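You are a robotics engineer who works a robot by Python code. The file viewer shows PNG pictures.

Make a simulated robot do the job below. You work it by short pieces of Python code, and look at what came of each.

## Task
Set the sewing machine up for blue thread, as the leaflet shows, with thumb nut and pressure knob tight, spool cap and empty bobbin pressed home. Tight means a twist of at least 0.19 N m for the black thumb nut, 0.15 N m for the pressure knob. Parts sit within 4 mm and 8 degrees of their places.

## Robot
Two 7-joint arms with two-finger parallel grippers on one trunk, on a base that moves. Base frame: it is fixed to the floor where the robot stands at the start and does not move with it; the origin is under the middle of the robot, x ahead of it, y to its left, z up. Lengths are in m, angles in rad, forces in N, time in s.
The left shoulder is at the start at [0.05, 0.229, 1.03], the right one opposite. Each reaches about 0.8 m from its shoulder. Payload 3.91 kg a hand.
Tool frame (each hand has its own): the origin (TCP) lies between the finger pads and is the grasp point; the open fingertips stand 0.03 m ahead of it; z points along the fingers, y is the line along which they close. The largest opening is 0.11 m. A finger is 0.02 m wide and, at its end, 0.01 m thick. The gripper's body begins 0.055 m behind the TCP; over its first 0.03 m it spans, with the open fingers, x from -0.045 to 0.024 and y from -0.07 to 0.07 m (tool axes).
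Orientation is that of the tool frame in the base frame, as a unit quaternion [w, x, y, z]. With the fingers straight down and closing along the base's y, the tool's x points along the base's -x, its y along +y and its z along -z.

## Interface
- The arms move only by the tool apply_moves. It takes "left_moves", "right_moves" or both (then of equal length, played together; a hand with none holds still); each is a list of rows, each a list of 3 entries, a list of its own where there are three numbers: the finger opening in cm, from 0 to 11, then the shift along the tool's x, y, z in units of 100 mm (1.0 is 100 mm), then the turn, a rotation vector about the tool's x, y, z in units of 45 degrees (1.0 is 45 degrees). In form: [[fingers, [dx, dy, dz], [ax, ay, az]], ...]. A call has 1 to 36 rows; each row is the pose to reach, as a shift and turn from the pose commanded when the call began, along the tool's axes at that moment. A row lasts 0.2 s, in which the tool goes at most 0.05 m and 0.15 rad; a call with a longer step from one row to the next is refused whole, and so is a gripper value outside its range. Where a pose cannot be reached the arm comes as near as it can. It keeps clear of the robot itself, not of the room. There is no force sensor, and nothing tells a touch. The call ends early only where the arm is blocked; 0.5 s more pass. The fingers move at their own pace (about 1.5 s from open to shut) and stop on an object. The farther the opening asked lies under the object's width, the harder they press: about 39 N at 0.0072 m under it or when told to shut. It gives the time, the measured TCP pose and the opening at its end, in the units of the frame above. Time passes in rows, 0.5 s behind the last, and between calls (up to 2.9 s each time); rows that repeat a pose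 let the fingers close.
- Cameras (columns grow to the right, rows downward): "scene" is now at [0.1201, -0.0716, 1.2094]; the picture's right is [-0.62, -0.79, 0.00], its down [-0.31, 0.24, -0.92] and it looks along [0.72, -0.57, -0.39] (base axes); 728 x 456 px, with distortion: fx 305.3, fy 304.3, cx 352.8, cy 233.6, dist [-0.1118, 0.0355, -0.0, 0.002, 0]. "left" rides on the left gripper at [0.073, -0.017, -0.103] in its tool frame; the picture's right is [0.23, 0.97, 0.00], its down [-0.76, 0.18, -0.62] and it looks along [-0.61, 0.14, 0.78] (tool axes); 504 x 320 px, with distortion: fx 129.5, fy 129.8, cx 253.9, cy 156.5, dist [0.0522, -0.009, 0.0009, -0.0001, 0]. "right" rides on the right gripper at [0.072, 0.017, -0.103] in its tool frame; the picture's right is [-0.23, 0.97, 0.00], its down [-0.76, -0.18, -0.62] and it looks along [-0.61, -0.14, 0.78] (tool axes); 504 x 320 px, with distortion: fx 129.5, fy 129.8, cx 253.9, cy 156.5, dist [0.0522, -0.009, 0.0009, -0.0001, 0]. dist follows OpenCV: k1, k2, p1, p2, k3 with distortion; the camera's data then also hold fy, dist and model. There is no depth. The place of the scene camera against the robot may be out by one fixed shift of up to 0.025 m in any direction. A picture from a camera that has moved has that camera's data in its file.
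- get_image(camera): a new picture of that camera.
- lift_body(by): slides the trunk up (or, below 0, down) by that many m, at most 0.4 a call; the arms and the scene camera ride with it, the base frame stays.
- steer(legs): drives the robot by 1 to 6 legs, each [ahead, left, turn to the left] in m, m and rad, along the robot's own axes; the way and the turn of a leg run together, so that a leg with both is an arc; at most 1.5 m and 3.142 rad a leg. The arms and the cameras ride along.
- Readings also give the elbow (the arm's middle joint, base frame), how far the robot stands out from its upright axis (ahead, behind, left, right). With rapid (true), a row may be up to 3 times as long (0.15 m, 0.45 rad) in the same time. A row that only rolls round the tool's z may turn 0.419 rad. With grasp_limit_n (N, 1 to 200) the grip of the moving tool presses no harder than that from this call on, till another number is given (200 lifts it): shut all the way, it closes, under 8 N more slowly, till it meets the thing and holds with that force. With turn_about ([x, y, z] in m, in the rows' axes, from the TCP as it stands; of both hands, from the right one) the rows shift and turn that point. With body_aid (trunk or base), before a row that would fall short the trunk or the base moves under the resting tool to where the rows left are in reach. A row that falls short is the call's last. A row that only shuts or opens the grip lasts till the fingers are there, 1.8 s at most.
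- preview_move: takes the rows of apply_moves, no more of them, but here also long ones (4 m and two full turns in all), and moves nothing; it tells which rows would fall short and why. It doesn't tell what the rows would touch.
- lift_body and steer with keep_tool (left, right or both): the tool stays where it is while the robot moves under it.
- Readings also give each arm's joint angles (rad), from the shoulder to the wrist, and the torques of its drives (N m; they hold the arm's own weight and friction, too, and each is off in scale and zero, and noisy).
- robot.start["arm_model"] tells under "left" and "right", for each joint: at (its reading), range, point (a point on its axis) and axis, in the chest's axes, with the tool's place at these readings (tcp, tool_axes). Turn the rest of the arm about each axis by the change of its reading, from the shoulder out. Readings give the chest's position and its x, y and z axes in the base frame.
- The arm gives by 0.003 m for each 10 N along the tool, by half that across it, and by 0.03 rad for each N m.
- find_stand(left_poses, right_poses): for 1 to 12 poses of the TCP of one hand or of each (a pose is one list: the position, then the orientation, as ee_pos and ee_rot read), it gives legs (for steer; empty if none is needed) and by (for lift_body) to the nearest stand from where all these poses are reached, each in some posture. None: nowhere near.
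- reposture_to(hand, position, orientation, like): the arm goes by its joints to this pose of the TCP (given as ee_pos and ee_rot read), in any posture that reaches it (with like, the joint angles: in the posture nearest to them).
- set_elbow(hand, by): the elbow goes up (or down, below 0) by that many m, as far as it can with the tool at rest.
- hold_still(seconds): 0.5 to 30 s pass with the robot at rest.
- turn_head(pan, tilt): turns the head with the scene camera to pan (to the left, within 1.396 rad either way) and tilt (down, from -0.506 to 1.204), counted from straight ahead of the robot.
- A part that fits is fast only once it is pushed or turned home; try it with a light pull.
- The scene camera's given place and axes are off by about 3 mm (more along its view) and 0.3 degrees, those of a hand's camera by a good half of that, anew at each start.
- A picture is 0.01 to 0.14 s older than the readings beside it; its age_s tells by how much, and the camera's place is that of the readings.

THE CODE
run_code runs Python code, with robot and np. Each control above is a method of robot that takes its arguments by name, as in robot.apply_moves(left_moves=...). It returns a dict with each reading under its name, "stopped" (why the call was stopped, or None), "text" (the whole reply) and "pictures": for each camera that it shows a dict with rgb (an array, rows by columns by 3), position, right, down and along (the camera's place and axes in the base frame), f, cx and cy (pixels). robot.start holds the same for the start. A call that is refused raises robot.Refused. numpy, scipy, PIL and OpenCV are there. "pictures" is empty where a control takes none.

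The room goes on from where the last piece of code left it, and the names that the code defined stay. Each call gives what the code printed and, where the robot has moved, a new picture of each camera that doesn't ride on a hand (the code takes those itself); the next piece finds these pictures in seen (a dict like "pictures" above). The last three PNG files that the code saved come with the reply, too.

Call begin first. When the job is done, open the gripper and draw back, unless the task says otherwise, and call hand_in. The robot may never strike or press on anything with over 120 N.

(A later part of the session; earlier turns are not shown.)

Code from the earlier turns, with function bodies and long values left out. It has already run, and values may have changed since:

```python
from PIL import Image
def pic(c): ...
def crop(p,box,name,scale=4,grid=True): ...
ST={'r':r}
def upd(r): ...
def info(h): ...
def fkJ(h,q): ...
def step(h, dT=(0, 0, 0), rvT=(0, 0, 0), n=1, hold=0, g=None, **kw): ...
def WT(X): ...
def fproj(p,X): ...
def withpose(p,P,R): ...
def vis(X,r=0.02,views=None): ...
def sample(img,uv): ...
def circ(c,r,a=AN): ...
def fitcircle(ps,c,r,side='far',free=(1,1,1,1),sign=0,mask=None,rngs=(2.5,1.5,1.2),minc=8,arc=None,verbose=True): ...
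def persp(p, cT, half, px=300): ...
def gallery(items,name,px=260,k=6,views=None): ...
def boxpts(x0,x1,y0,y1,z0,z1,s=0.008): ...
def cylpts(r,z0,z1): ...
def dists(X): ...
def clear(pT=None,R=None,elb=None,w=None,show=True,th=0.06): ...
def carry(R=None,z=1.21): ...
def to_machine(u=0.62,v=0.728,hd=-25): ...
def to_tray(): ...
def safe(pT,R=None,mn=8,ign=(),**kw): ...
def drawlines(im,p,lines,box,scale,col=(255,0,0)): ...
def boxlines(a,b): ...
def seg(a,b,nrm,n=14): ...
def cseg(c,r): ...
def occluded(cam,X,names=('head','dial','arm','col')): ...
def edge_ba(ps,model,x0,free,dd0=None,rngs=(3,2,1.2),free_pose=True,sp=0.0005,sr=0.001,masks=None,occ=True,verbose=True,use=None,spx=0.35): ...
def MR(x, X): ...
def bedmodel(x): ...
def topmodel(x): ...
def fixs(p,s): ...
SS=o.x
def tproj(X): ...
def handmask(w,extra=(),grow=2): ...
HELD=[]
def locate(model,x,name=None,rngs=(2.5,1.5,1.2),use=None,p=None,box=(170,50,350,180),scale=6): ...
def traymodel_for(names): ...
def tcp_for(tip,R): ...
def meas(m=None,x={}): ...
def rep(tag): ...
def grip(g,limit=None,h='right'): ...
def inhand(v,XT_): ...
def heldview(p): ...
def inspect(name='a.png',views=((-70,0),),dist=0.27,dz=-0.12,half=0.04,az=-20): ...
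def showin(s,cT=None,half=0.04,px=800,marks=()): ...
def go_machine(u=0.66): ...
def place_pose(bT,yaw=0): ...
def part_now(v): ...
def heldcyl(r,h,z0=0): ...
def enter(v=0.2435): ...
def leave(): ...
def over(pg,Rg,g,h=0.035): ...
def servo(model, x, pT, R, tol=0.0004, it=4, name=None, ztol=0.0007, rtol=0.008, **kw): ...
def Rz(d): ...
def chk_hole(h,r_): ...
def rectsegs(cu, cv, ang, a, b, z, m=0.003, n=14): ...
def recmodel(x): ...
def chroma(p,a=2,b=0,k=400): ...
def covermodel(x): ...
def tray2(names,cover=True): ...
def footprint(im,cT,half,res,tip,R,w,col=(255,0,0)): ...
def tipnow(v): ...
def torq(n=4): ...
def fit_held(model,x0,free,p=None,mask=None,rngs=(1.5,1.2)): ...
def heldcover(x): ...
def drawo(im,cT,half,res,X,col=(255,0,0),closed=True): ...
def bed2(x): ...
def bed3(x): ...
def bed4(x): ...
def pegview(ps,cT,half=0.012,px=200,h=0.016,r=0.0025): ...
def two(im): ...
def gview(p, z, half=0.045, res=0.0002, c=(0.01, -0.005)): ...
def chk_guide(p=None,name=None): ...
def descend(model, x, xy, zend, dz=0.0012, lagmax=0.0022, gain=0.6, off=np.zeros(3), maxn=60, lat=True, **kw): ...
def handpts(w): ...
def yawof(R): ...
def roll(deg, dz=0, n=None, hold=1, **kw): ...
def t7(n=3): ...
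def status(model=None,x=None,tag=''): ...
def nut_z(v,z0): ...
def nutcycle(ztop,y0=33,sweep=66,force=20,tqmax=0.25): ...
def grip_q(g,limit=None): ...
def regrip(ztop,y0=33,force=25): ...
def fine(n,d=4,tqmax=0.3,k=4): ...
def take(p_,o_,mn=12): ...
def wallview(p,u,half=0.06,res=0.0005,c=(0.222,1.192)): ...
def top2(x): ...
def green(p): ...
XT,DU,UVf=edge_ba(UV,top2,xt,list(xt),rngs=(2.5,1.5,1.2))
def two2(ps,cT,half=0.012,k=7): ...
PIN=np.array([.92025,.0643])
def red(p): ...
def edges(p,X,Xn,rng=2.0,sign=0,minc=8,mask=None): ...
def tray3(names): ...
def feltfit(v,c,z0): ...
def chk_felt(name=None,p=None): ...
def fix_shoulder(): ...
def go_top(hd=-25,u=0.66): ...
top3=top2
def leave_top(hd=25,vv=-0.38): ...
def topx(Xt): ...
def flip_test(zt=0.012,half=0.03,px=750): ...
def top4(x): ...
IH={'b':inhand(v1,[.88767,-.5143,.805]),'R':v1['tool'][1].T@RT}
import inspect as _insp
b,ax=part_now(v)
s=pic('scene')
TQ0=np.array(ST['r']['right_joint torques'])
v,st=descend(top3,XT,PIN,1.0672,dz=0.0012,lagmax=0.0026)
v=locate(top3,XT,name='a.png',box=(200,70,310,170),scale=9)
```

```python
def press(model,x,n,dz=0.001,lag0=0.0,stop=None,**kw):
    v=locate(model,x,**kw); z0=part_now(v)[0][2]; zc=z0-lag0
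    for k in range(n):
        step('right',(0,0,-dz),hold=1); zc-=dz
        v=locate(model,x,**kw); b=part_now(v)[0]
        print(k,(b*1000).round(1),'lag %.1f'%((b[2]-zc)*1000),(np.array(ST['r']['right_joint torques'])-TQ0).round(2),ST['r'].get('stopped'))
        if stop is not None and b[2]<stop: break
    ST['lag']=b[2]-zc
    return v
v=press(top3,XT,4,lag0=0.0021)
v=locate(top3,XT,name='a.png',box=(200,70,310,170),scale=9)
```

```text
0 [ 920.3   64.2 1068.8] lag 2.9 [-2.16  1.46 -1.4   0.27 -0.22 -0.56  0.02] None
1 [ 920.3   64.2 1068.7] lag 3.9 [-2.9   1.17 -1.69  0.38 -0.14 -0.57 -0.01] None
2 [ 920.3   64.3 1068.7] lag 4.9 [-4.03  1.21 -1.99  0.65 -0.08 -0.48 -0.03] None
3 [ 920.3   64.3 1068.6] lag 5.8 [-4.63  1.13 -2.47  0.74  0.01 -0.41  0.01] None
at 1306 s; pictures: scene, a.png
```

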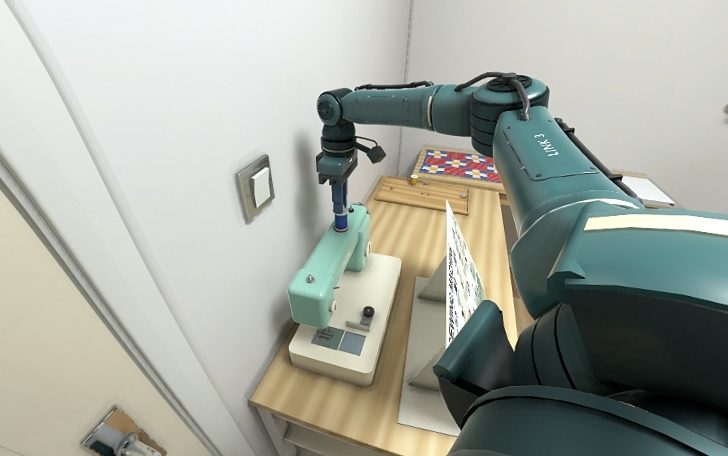

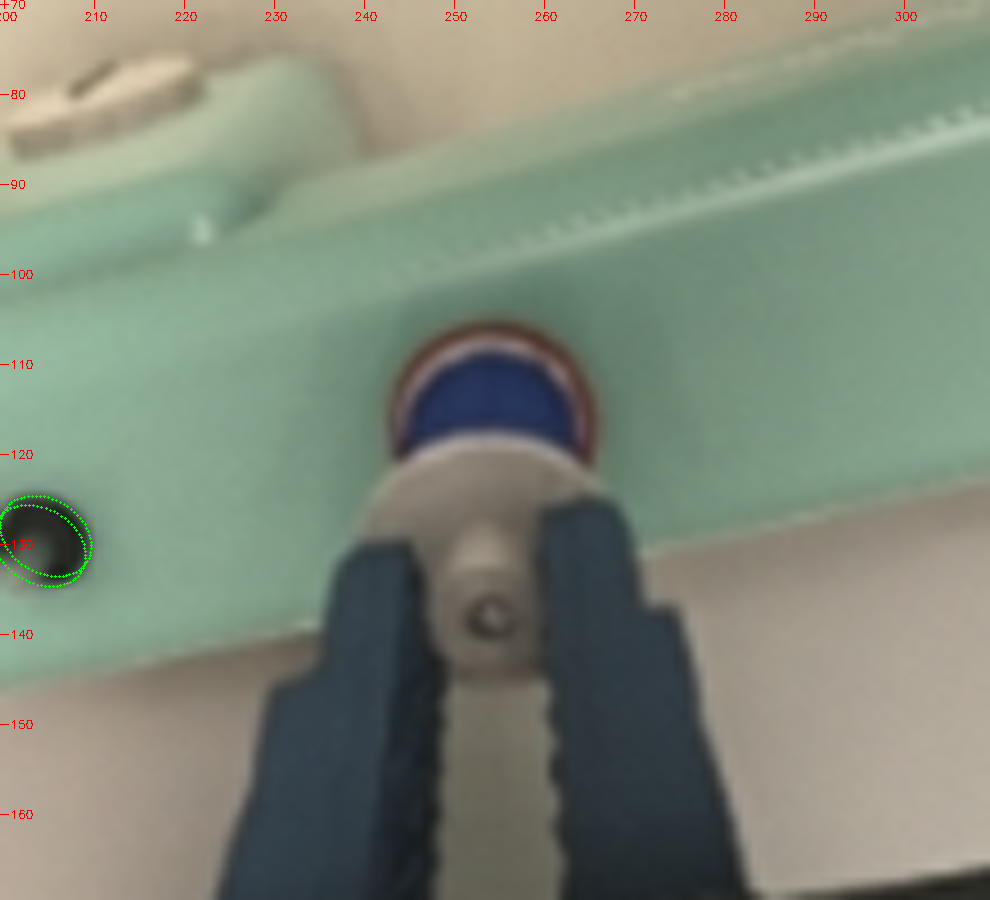

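```python
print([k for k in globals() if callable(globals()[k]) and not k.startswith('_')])
print(robot.start['arm_model']['right'])
print([k for k in ST['r'].keys()])
```

```text
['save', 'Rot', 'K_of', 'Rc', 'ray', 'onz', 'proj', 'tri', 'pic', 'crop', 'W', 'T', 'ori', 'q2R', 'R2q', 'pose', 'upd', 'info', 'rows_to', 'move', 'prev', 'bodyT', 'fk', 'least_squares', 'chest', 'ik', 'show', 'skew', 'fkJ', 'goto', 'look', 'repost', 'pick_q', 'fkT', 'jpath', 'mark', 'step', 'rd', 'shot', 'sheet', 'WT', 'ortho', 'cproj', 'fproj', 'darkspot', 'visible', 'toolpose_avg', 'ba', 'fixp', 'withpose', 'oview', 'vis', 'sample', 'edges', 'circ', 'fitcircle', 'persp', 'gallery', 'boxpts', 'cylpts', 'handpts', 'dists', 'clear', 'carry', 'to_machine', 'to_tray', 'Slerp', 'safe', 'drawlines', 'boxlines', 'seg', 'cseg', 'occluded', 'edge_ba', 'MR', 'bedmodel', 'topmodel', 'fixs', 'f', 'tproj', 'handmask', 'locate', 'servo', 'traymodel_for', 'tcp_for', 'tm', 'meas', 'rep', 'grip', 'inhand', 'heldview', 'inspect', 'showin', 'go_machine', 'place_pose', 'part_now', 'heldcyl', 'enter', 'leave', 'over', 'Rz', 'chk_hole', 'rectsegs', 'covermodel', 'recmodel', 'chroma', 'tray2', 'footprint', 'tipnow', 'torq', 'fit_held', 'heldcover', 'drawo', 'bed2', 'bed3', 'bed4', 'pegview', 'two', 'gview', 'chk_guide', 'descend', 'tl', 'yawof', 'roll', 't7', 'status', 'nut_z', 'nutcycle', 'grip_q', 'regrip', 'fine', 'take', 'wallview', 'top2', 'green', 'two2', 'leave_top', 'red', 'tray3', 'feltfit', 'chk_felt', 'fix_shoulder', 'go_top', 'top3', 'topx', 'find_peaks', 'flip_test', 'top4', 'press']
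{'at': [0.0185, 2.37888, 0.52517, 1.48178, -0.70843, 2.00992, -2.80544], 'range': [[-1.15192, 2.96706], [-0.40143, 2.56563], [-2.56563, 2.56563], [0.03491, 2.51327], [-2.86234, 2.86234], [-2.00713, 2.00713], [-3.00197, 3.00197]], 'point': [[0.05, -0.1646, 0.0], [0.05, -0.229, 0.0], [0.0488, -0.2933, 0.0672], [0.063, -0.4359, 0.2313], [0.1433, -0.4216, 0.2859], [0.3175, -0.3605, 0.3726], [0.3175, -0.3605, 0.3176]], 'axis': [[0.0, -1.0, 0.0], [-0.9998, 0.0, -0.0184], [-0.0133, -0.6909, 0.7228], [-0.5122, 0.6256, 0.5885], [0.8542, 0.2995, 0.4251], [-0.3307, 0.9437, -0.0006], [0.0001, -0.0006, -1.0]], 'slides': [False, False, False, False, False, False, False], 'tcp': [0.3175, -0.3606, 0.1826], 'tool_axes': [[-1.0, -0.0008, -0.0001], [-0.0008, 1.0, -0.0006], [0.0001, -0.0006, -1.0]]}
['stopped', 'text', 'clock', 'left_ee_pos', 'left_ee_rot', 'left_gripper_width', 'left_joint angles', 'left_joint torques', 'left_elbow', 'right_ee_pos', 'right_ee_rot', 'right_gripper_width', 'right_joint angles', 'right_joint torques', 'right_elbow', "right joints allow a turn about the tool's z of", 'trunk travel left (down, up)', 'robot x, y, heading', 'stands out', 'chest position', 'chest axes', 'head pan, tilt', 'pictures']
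at 1306 s; pictures: none, as the robot has not moved
```

```python
def fz(tq0=None):
    tq0=TQ0 if tq0 is None else tq0
    q=np.array(ST['r']['right_joint angles']); P,RR,pts,J=fkJ('right',q)
    d=np.array(ST['r']['right_joint torques'])-tq0; j=J[2]
    return -(j@d)/(j@j)   # downward push, N
q=np.array(ST['r']['right_joint angles']); print(fkJ('right',q)[3][:3].round(3)); print(fz())
def press(model,x,n,dz=0.001,lag0=0.0,stop=None,fmax=40,**kw):
    v=locate(model,x,**kw); z0=part_now(v)[0][2]; zc=z0-lag0
    for k in range(n):
        step('right',(0,0,-dz),hold=1); zc-=dz
        v=locate(model,x,**kw); b=part_now(v)[0]
        print(k,(b*1000).round(1),'lag %.1f'%((b[2]-zc)*1000),'F %.1f'%fz(),'w',ST['r']['right_gripper_width'],ST['r'].get('stopped'))
        if (stop is not None and b[2]<stop) or fz()>fmax: break
    ST['lag']=b[2]-zc
    return v
v=press(top3,XT,6,lag0=0.0058,stop=1.0675,fmax=25)
v=locate(top3,XT,name='a.png',box=(200,70,310,170),scale=9)
```

```text
[[ 0.181 -0.247  0.197 -0.054 -0.01   0.19  -0.   ]
 [ 0.    -0.388  0.165  0.314  0.188  0.01   0.   ]
 [ 0.468 -0.081  0.273 -0.076 -0.     0.    -0.   ]]
9.768773056054114
0 [ 920.3   64.3 1068.7] lag 6.8 F 11.5 w 0.015 None
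1 [ 920.3   64.3 1068.7] lag 7.8 F 12.4 w 0.015 None
2 [ 920.3   64.3 1068.7] lag 8.9 F 12.7 w 0.015 None
3 [ 920.3   64.3 1068.7] lag 9.8 F 15.6 w 0.015 None
4 [ 920.3   64.4 1068.8] lag 10.9 F 17.5 w 0.015 None
5 [ 920.4   64.3 1068.5] lag 11.6 F 18.7 w 0.015 None
at 1309 s; pictures: scene, a.png
```

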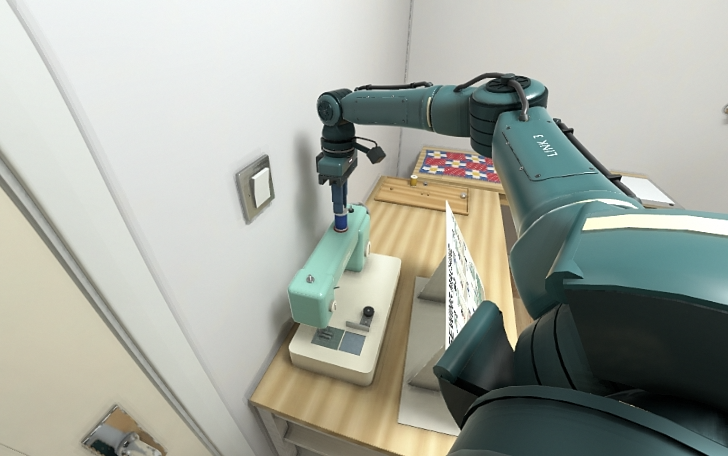

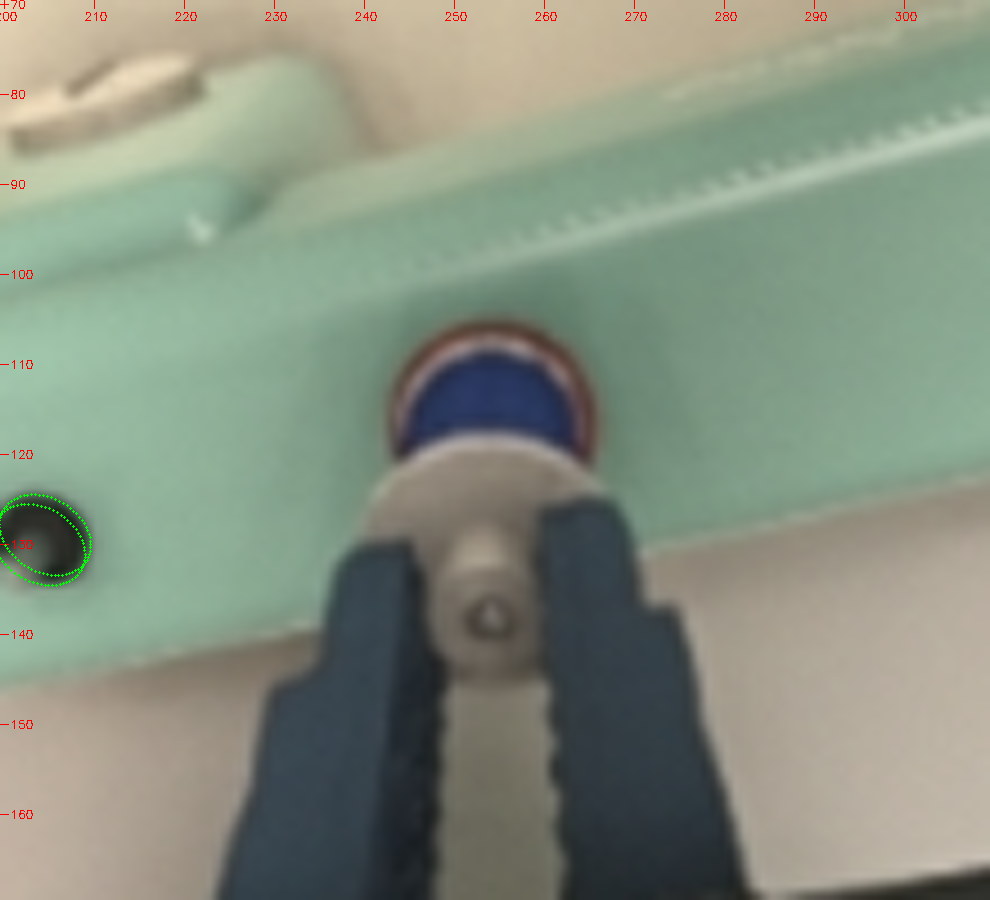

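```python
v=press(top3,XT,8,dz=0.0015,lag0=0.0116,stop=1.0675,fmax=34)
v=locate(top3,XT,name='a.png',box=(200,70,310,170),scale=9)
s=fixs(pic('scene'),SS); uv=fproj(s,WT(np.array([[*PIN,1.068]])))[0]; print(uv)
x0,y0=int(uv[0])-25,int(uv[1])-25
Image.fromarray(crop(s,(x0,y0,x0+50,y0+55),None,16)).save('b.png')
```

```text
0 [ 920.5   64.2 1067.3] lag 11.8 F 19.9 w 0.0151 None
[339.82280832 210.75014407]
at 1310 s; pictures: scene, a.png, b.png
```

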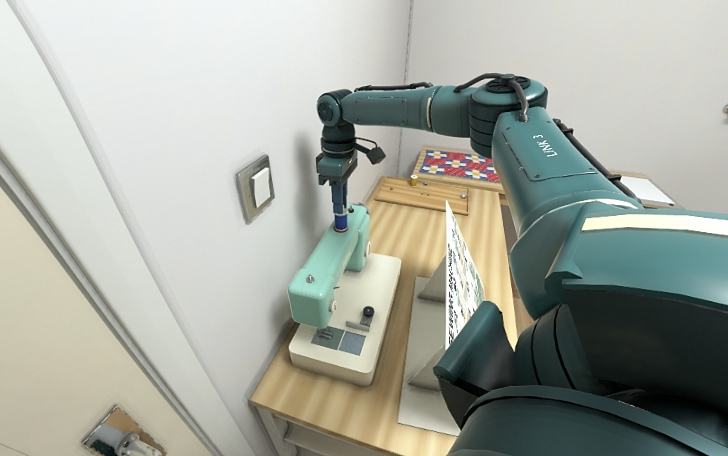

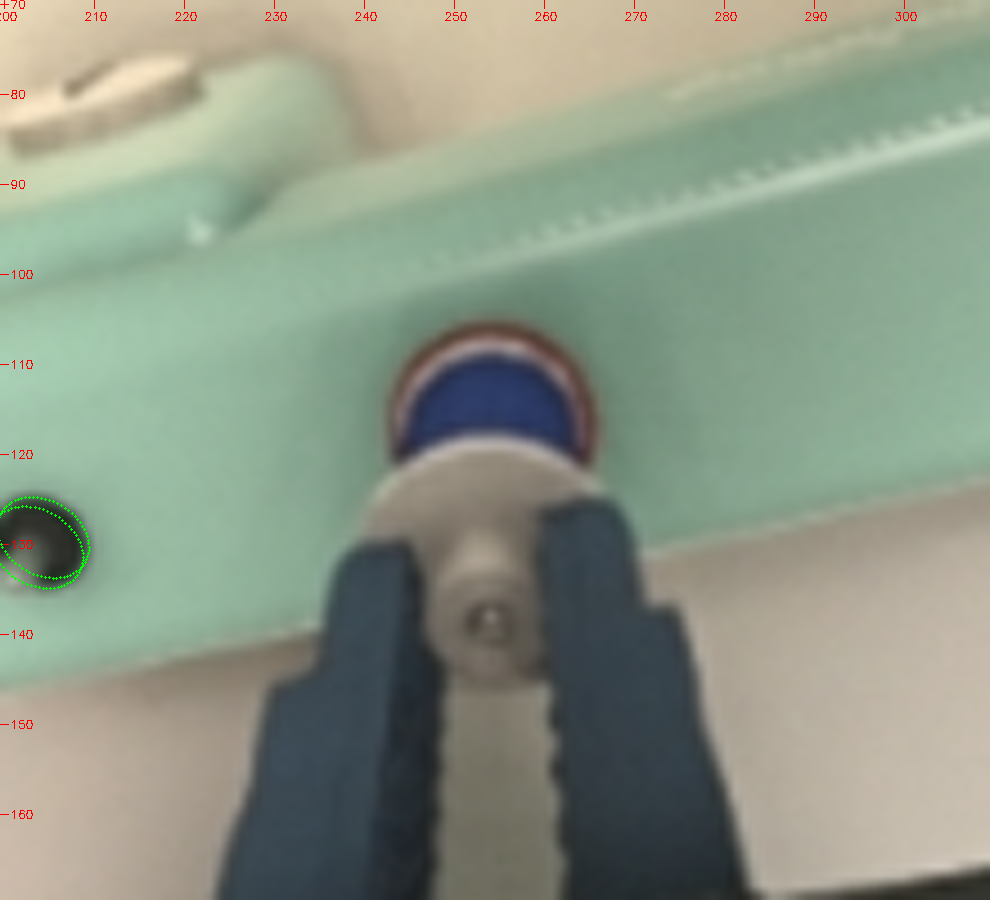

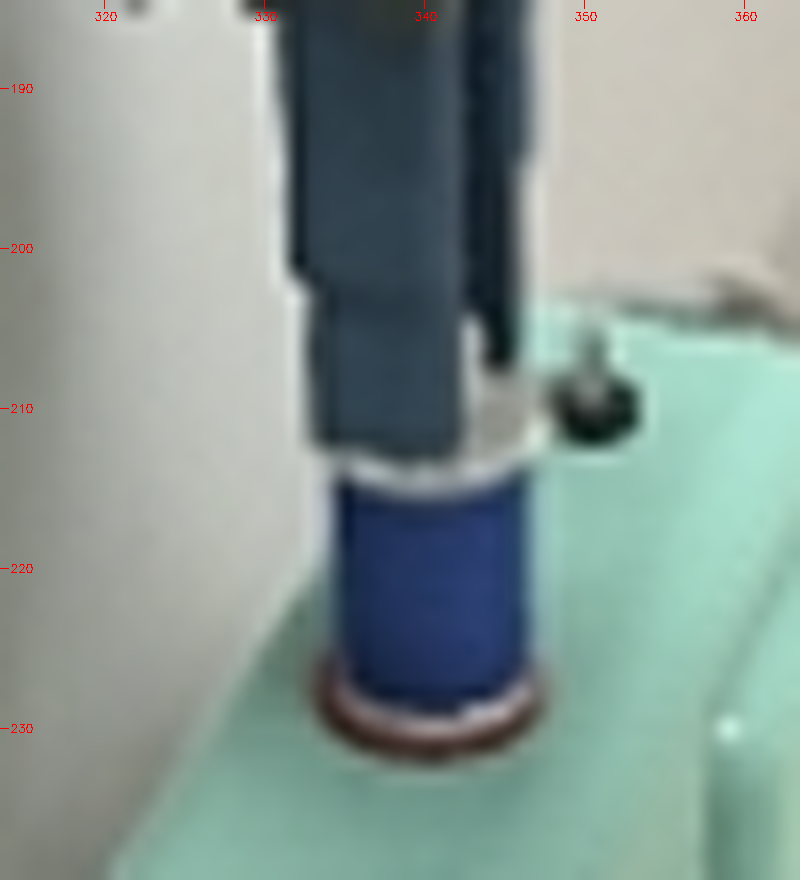

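```python
V0=v
v=press(top3,XT,12,dz=0.0015,lag0=0.0118,stop=1.0660,fmax=38)
v=locate(top3,XT,name='a.png',box=(200,70,310,170),scale=9)
s=fixs(pic('scene'),SS)
Image.fromarray(crop(s,(x0,y0,x0+50,y0+55),None,16)).save('b.png')
```

```text
0 [ 920.4   64.3 1067.2] lag 13.1 F 23.4 w 0.015 None
1 [ 920.4   64.2 1067.2] lag 14.6 F 24.5 w 0.015 None
2 [ 920.5   64.2 1067.1] lag 16.0 F 25.4 w 0.015 None
3 [ 920.4   64.4 1067.2] lag 17.6 F 30.1 w 0.015 None
4 [ 920.4   64.4 1067.2] lag 19.1 F 34.1 w 0.015 None
5 [ 920.5   64.4 1067.3] lag 20.7 F 34.2 w 0.015 None
6 [ 920.5   64.4 1067.2] lag 22.1 F 35.4 w 0.015 None
7 [ 920.5   64.4 1067.2] lag 23.6 F 38.8 w 0.015 None
at 1314 s; pictures: scene, a.png, b.png
```

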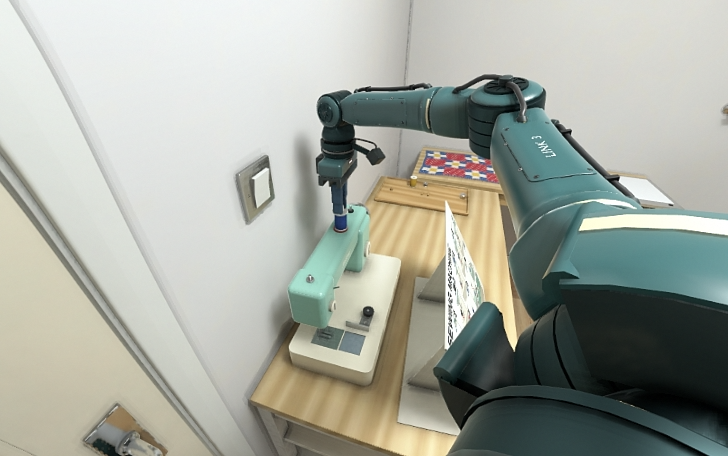

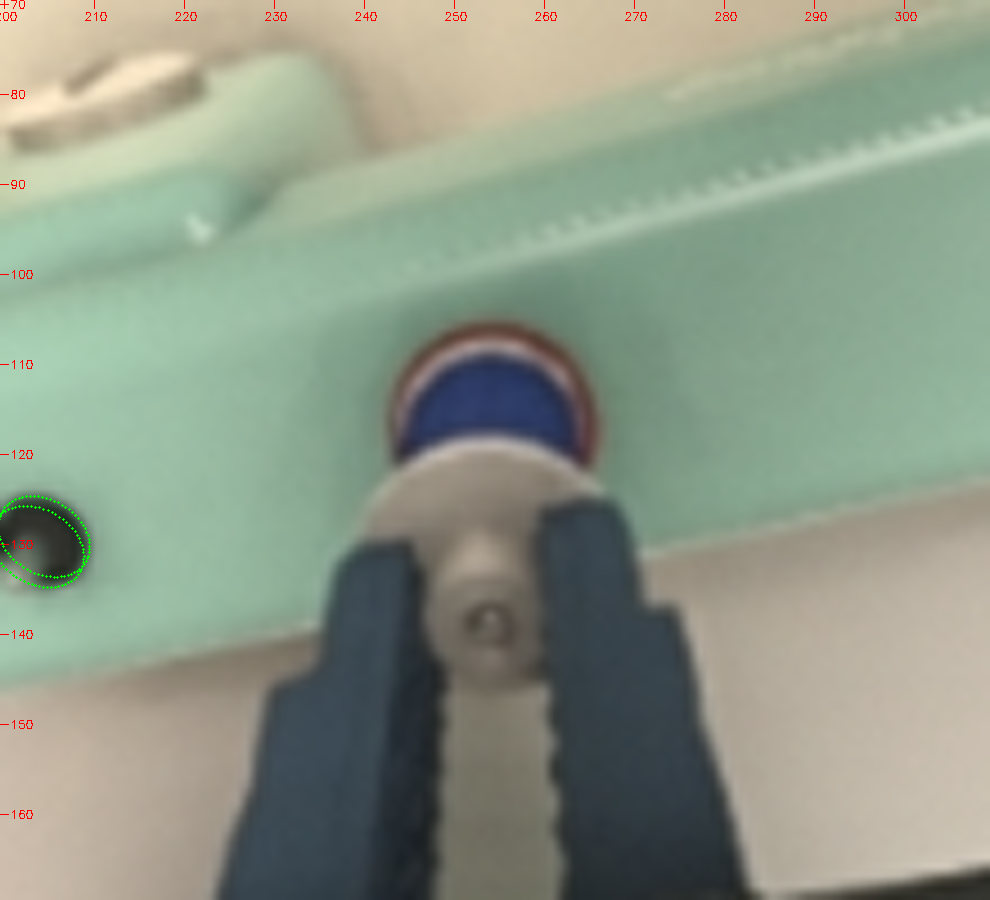

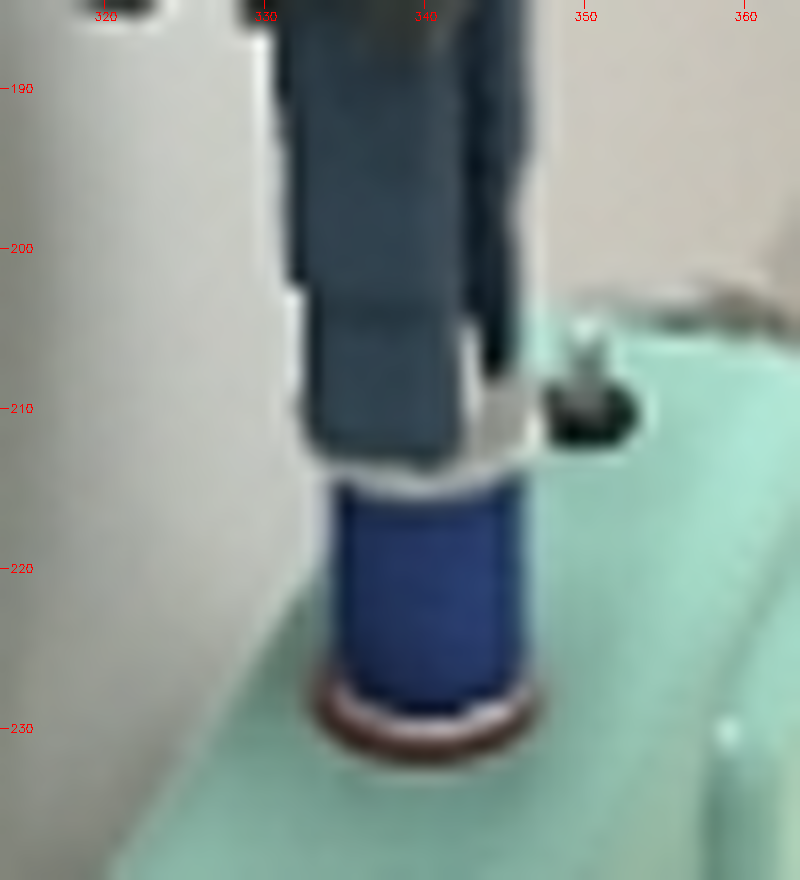

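```python
step('right',(0,0,0.021),n=7,hold=2)
v=locate(top3,XT); print((part_now(v)[0]*1000).round(1),'F %.1f'%fz())
zc=1.0672-0.0026
for k in range(7):
    step('right',(0,0,0.001),hold=1); zc+=0.001
    v=locate(top3,XT); b=part_now(v)[0]; print((b*1000).round(1),'cmd %.1f'%(zc*1000),'F %.1f'%fz())
    if b[2]>1.0682 or fz()<-3.5: break
v=locate(top3,XT,name='a.png',box=(200,70,310,170),scale=9)
```

```text
[ 920.7   64.3 1067.4] F 5.4
[ 920.8   64.3 1067.6] cmd 1065.6 F 4.3
[ 921.    64.3 1067.9] cmd 1066.6 F 3.2
[ 921.1   64.3 1067.8] cmd 1067.6 F 1.4
[ 921.    64.4 1067.9] cmd 1068.6 F 0.8
[ 921.    64.3 1067.8] cmd 1069.6 F -1.2
[ 920.9   64.3 1067.9] cmd 1070.6 F -3.0
[ 920.2   64.1 1071.5] cmd 1071.6 F 0.6
at 1320 s; pictures: scene, a.png
```

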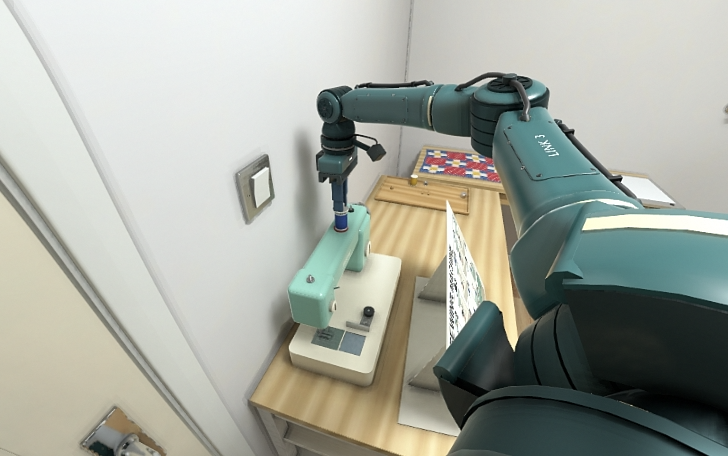

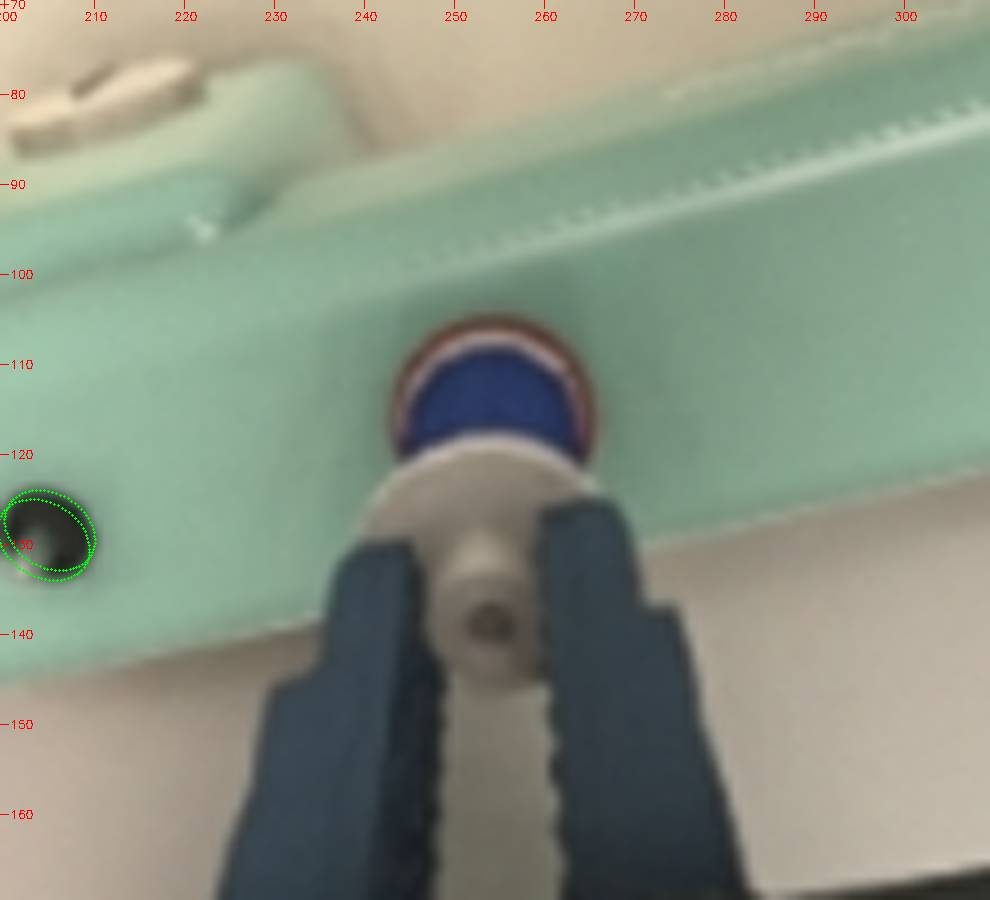

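```python
def prof(model,x,zc,steps,stopf=None):
    for d in steps:
        step('right',(0,0,d),hold=1); zc+=d
        v=locate(model,x); b=part_now(v)[0]; f=np.mean([fz()]); print((b*1000).round(1),'cmd %.1f'%(zc*1000),'lag %.1f'%((b[2]-zc)*1000),'F %.1f'%f)
        if stopf and stopf(b,zc,f): break
    return zc
zc=prof(top3,XT,zc,[-0.0008]*7)
print('up'); zc=prof(top3,XT,zc,[0.0008]*6,lambda b,zc,f:b[2]>1.0688)
```

```text
[ 920.3   64.1 1071.6] cmd 1070.8 lag 0.8 F 1.2
[ 920.4   64.2 1070.6] cmd 1070.0 lag 0.6 F 0.7
[ 920.4   64.2 1069.4] cmd 1069.2 lag 0.2 F 0.8
[ 920.5   64.2 1069.4] cmd 1068.4 lag 1.0 F -0.3
[ 920.6   64.1 1068.3] cmd 1067.6 lag 0.7 F 0.9
[ 920.9   63.7 1067.6] cmd 1066.8 lag 0.8 F 0.1
[ 920.7   63.8 1067.3] cmd 1066.0 lag 1.3 F 1.5
up
[ 920.7   63.6 1067.3] cmd 1066.8 lag 0.5 F 1.3
[ 920.6   63.7 1067.5] cmd 1067.6 lag -0.1 F -0.9
[ 920.4   64.  1067.9] cmd 1068.4 lag -0.5 F 0.7
[ 920.4   64.  1068.2] cmd 1069.2 lag -1.0 F 0.1
[ 920.4   64.  1069.4] cmd 1070.0 lag -0.6 F -0.8
at 1326 s; pictures: scene
```

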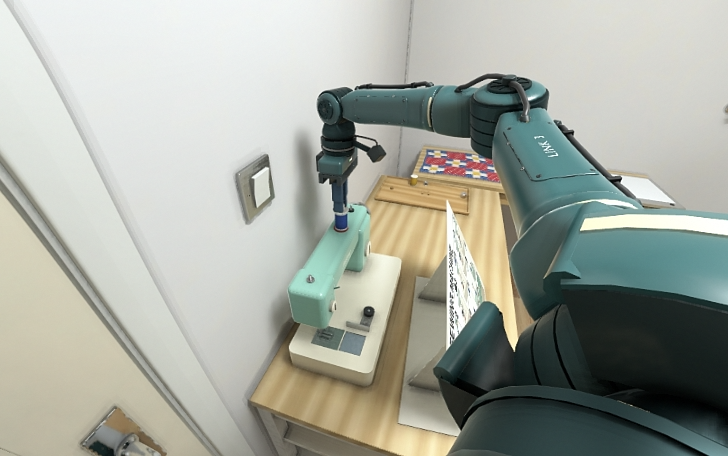

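```python
zc=prof(top3,XT,zc,[-0.001]*4)
zc=prof(top3,XT,zc,[-0.003]*6,lambda b,zc,f:f>28)
upd(robot.hold_still(seconds=1.0))
up=1.0645-zc; step('right',(0,0,up),n=6,hold=2); zc+=up
print('up'); zc=prof(top3,XT,zc,[0.0009]*6,lambda b,zc,f:b[2]>1.0688)
```

```text
[ 920.4   64.  1069.6] cmd 1069.0 lag 0.6 F 1.4
[ 920.4   64.  1069.5] cmd 1068.0 lag 1.5 F 1.2
[ 920.5   63.8 1067.7] cmd 1067.0 lag 0.7 F 0.6
[ 920.3   64.  1067.3] cmd 1066.0 lag 1.3 F 1.7
[ 920.3   64.  1067.2] cmd 1063.0 lag 4.2 F 7.9
[ 920.4   64.  1067. ] cmd 1060.0 lag 7.0 F 11.0
[ 920.5   63.9 1066.9] cmd 1057.0 lag 9.9 F 15.4
[ 920.4   64.1 1067.1] cmd 1054.0 lag 13.1 F 20.6
[ 920.6   64.2 1066.9] cmd 1051.0 lag 15.9 F 25.8
[ 920.8   64.2 1067. ] cmd 1048.0 lag 19.0 F 30.0
up
[ 920.4   64.1 1067.2] cmd 1065.4 lag 1.8 F 5.0
[ 920.3   64.1 1067.3] cmd 1066.3 lag 1.0 F 0.7
[ 920.4   64.1 1067.3] cmd 1067.2 lag 0.1 F 2.0
[ 920.3   64.1 1067.8] cmd 1068.1 lag -0.3 F -0.4
[ 920.3   64.2 1068.9] cmd 1069.0 lag -0.1 F -0.2
at 1336 s; pictures: scene
```

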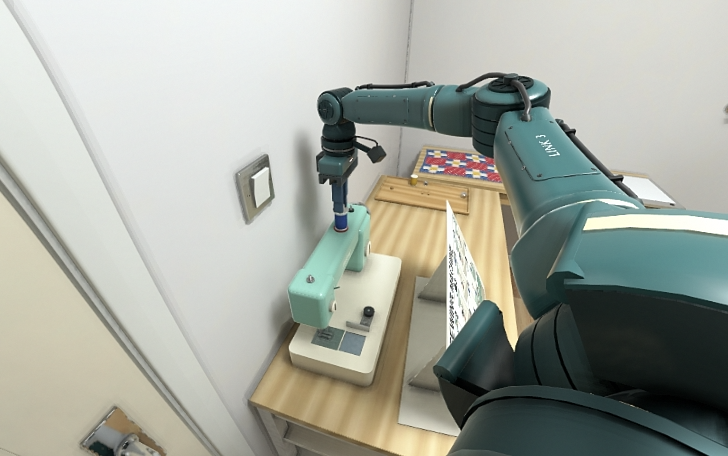

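```python
ims=[]
def snap():
    v=locate(top3,XT); ims.append(crop(v,(230,95,280,155),None,8)); return v
snap()
for k in range(4):
    zc=prof(top3,XT,zc,[0.0009]); snap()
Image.fromarray(np.hstack(ims)).save('a.png')
```

```text
[ 920.4   64.1 1069.8] cmd 1069.9 lag -0.1 F -0.6
[ 920.4   63.9 1071.1] cmd 1070.8 lag 0.3 F -0.7
[ 920.4   64.1 1072.3] cmd 1071.7 lag 0.6 F -0.6
[ 920.4   64.  1073.3] cmd 1072.6 lag 0.7 F -0.5
at 1338 s; pictures: scene, a.png
```

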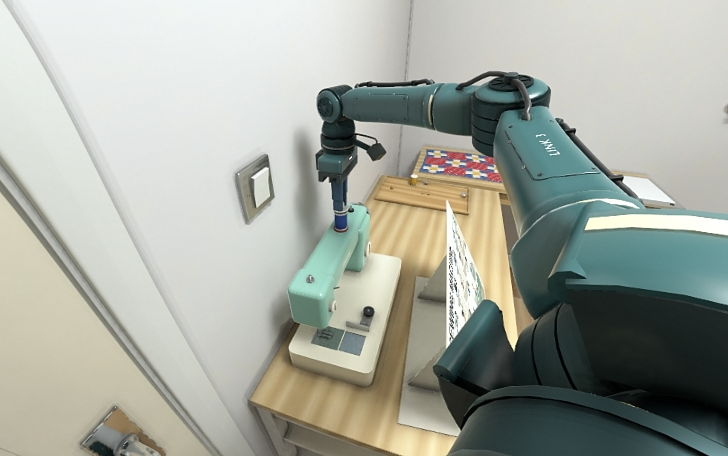

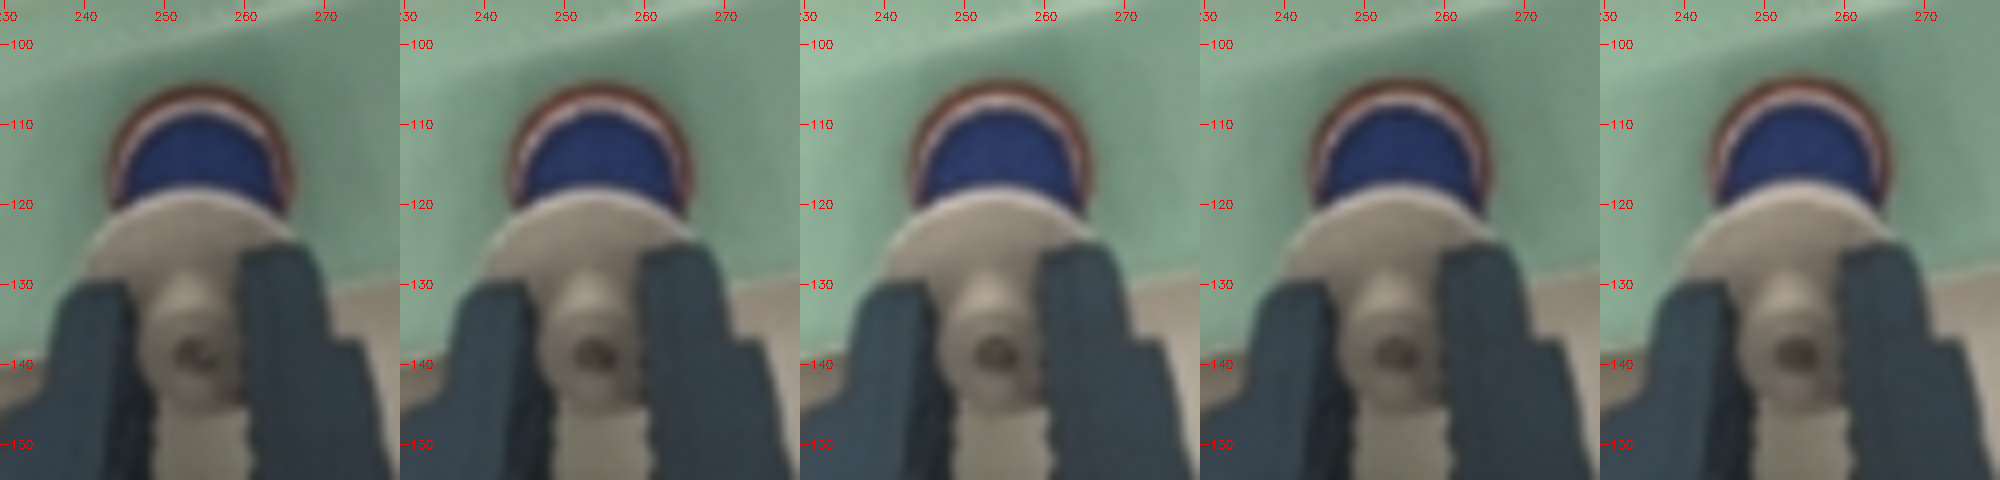

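```python
step('right',(0,0,0.016),n=5,hold=1)
v=locate(top3,XT); print((part_now(v)[0]*1000).round(1))
step('right',(0,0.0245,0),n=4,hold=1)
v=locate(top3,XT,name='a.png',box=(190,70,310,170),scale=8); print((part_now(v)[0]*1000).round(1))
```

```text
[ 919.5   62.9 1088.7]
[ 919.3   87.7 1089.5]
at 1341 s; pictures: scene, a.png
```

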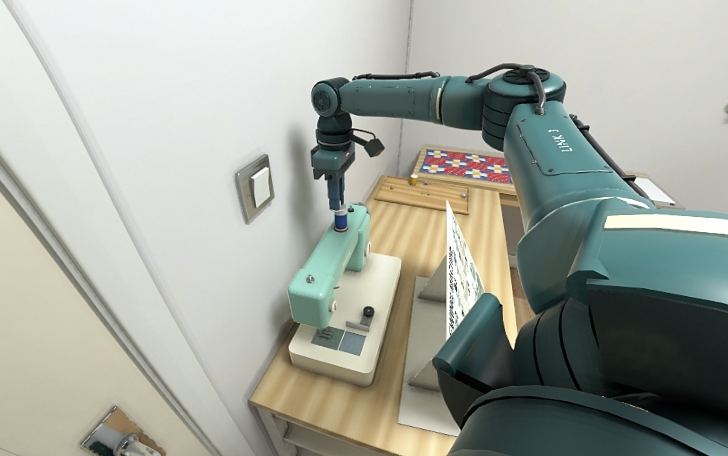

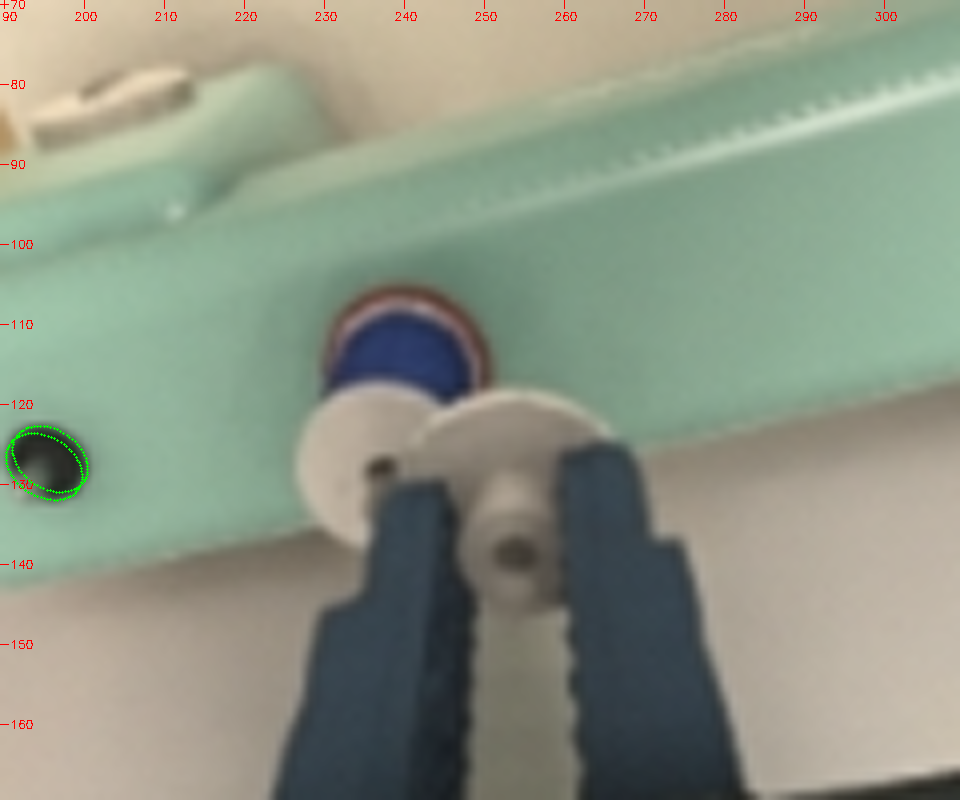

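```python
TQ0=torq(3)
v,st=descend(top3,XT,PIN+np.array([0,0.0245]),1.0600,dz=0.0011,lagmax=0.0028)
print(st,'F %.1f'%fz())
v=locate(top3,XT,name='a.png',box=(190,70,310,170),scale=8); print((part_now(v)[0]*1000).round(1))
```

```text
1089.3(0.8,1.1|0.0) 1088.4(-0.1,0.7|0.3) 1087.0(0.9,0.4|-0.1) 1085.9(-0.1,0.2|-0.0) 1084.6(-0.3,0.2|-0.2) 1083.5(-0.2,0.1|-0.3) 1082.0(0.8,-0.3|-0.7) 1080.7(-0.1,-0.5|-0.9) 1079.5(-0.3,0.5|-0.9) 1078.9(-0.2,-0.1|-0.5) 1078.1(-0.5,-0.1|-0.1) 1078.0(-0.5,-0.1|0.8) 1076.5(-0.5,-0.1|0.5) 1075.3(0.7,0.3|0.3) 1074.3(-0.5,0.0|0.4) 1073.5(-0.4,-0.1|0.7) 1072.4(0.5,0.3|0.7) 1070.4(-0.4,0.0|-0.2) 1069.5(0.3,0.3|0.1) 1068.2(-0.6,0.0|-0.2) 1067.4(0.3,0.2|0.1) 1067.2(0.4,-0.7|1.0) 1067.2(0.3,-0.4|2.2) 1067.1(0.2,-0.7|3.1)
True F 4.8
[ 920.1   89.5 1067. ]
at 1354 s; pictures: scene, a.png
```

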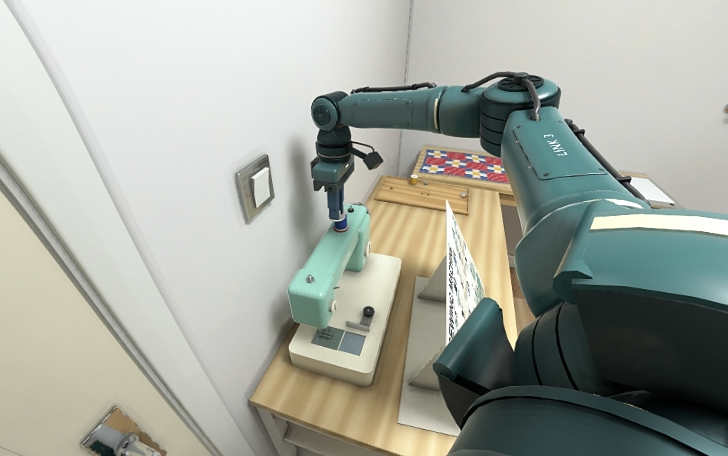

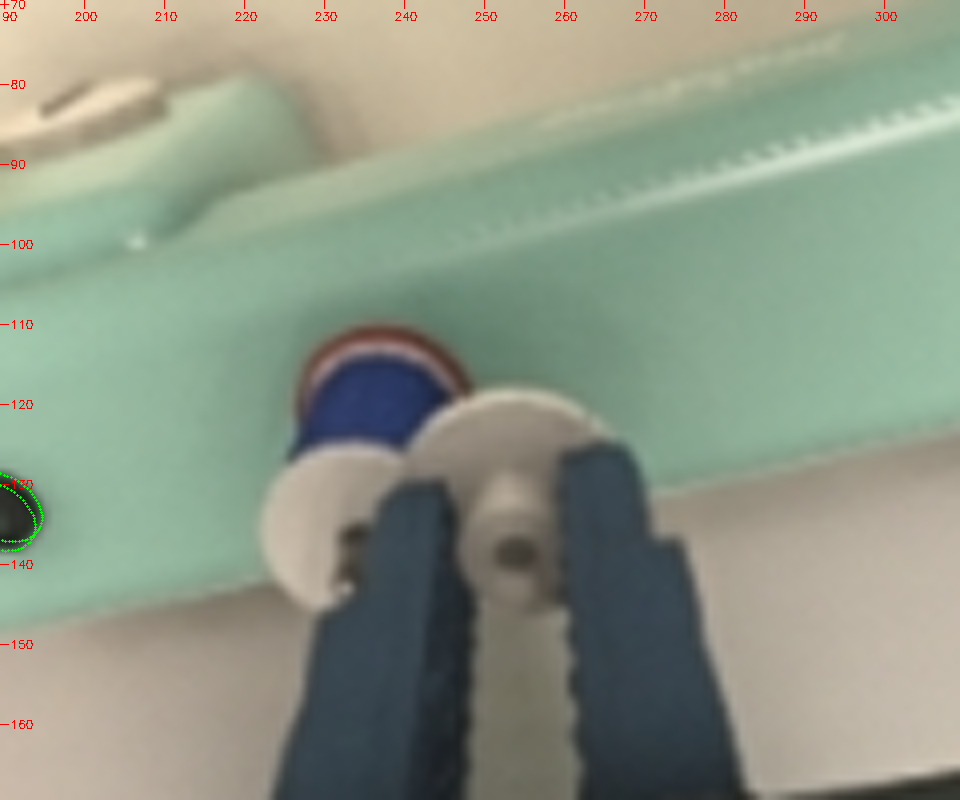

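```python
step('right',(0,0,0.024),n=6,hold=1)
pT,R=place_pose([*PIN,1.0860],0)
step('right',(0,-0.0245,0),n=4,hold=1)
v=servo(top3,XT,pT,R,tol=0.0003,it=6,name='a.png'); print((part_now(v)[0]*1000).round(1),part_now(v)[1].round(4))
TQ0=torq(3)
v,st=descend(top3,XT,PIN,1.0665,dz=0.0012,lagmax=0.0026); print(st,'F %.1f'%fz())
zc=part_now(v)[0][2]-ST['lag']
```

```text
err mm [ 0.34 -1.37 -1.21] mrad [ 0.6 -0.3  0.9] corr [ 0.  -0.2 -0.5]
 err mm [-0.12  0.28 -0.66] mrad [ 1.2  0.2 -0. ] corr [-0.1  0.4 -0.9]
 err mm [0.15 0.28 0.26] mrad [-0.3  0.  -0. ] corr [ 0.2 -0.2  0.5]
 err mm [0.08 0.39 0.5 ] mrad [-0.5 -0.3  0.4] corr [ 0.3 -0.3  0.4]
 err mm [ 0.17  0.34 -0.44] mrad [-0.5 -0.   0.1] corr [-0.1 -0.  -0.9]
 err mm [ 0.05  0.46 -0.44] mrad [-0.6 -0.4  0.3] corr [-0.1 -0.1 -1. ]
[ 920.2   63.8 1086.4] [ 0.0004 -0.0006  1.    ]
1086.5(0.0,0.4|0.0) 1085.6(-0.9,0.1|0.3) 1084.4(0.4,-0.8|0.3) 1082.5(0.2,0.6|-0.4) 1082.0(0.2,-0.2|0.3) 1080.9(-0.1,-0.3|0.4) 1079.4(-0.2,-0.4|0.1) 1078.5(-0.3,-0.4|0.4) 1077.3(-0.2,-0.4|0.4) 1076.1(-0.4,0.5|0.5) 1074.4(-0.2,0.3|-0.1) 1073.9(0.0,0.1|0.6) 1072.0(-0.1,0.3|-0.1) 1071.4(0.0,0.1|0.5) 1069.9(-0.0,0.1|0.2) 1068.2(-0.1,0.2|-0.3) 1067.8(-0.1,0.2|0.5) 1067.2(-0.1,0.1|1.0)
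False F 4.1
at 1370 s; pictures: scene, a.png
```

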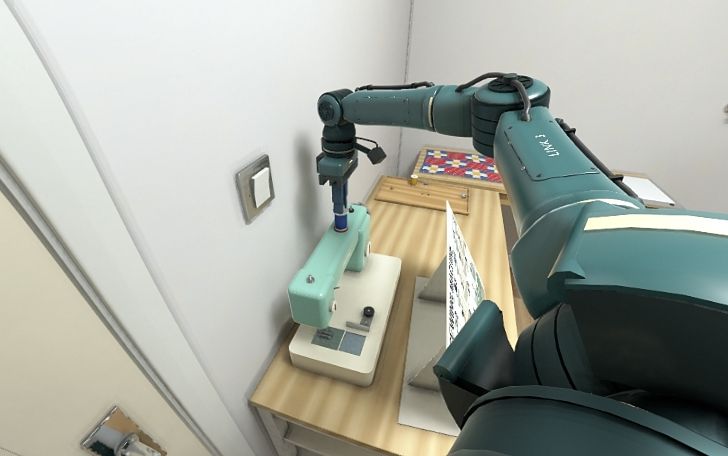

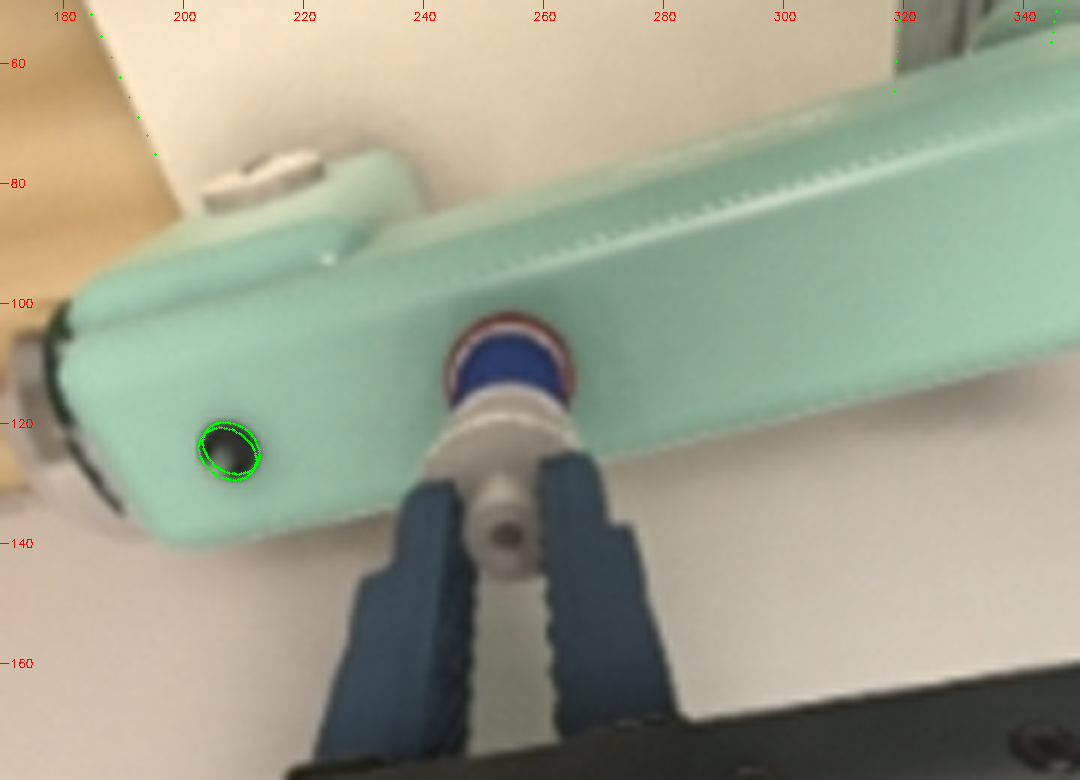

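```python
zc=prof(top3,XT,zc,[-0.002]*8,lambda b,zc,f:b[2]-zc>0.0135)
upd(robot.hold_still(seconds=1.0))
up=1.0645-zc; step('right',(0,0,up),n=10,hold=2); zc+=up
print('up'); zc=prof(top3,XT,zc,[0.0009]*6,lambda b,zc,f:b[2]>1.0686 or b[2]-zc<-0.0019)
```

```text
[ 920.2   64.3 1067.2] cmd 1064.2 lag 3.0 F 8.1
[ 920.2   64.2 1067.1] cmd 1062.2 lag 4.9 F 9.9
[ 920.3   64.2 1067.1] cmd 1060.2 lag 6.9 F 15.9
[ 920.3   64.3 1067.1] cmd 1058.2 lag 8.9 F 17.3
[ 920.3   64.3 1067.1] cmd 1056.2 lag 10.9 F 20.0
[ 920.2   64.4 1067.2] cmd 1054.2 lag 13.0 F 26.1
[ 920.2   64.4 1067.2] cmd 1052.2 lag 15.0 F 28.5
up
[ 920.4   64.3 1067.3] cmd 1065.4 lag 1.9 F 6.9
[ 920.4   64.4 1067.3] cmd 1066.3 lag 1.0 F 5.4
[ 920.5   64.3 1067.4] cmd 1067.2 lag 0.2 F 3.3
[ 920.5   64.3 1067.5] cmd 1068.1 lag -0.6 F 3.2
[ 920.8   64.4 1067.9] cmd 1069.0 lag -1.1 F 0.8
[ 920.8   64.5 1067.9] cmd 1069.9 lag -2.0 F 1.8
at 1380 s; pictures: scene
```

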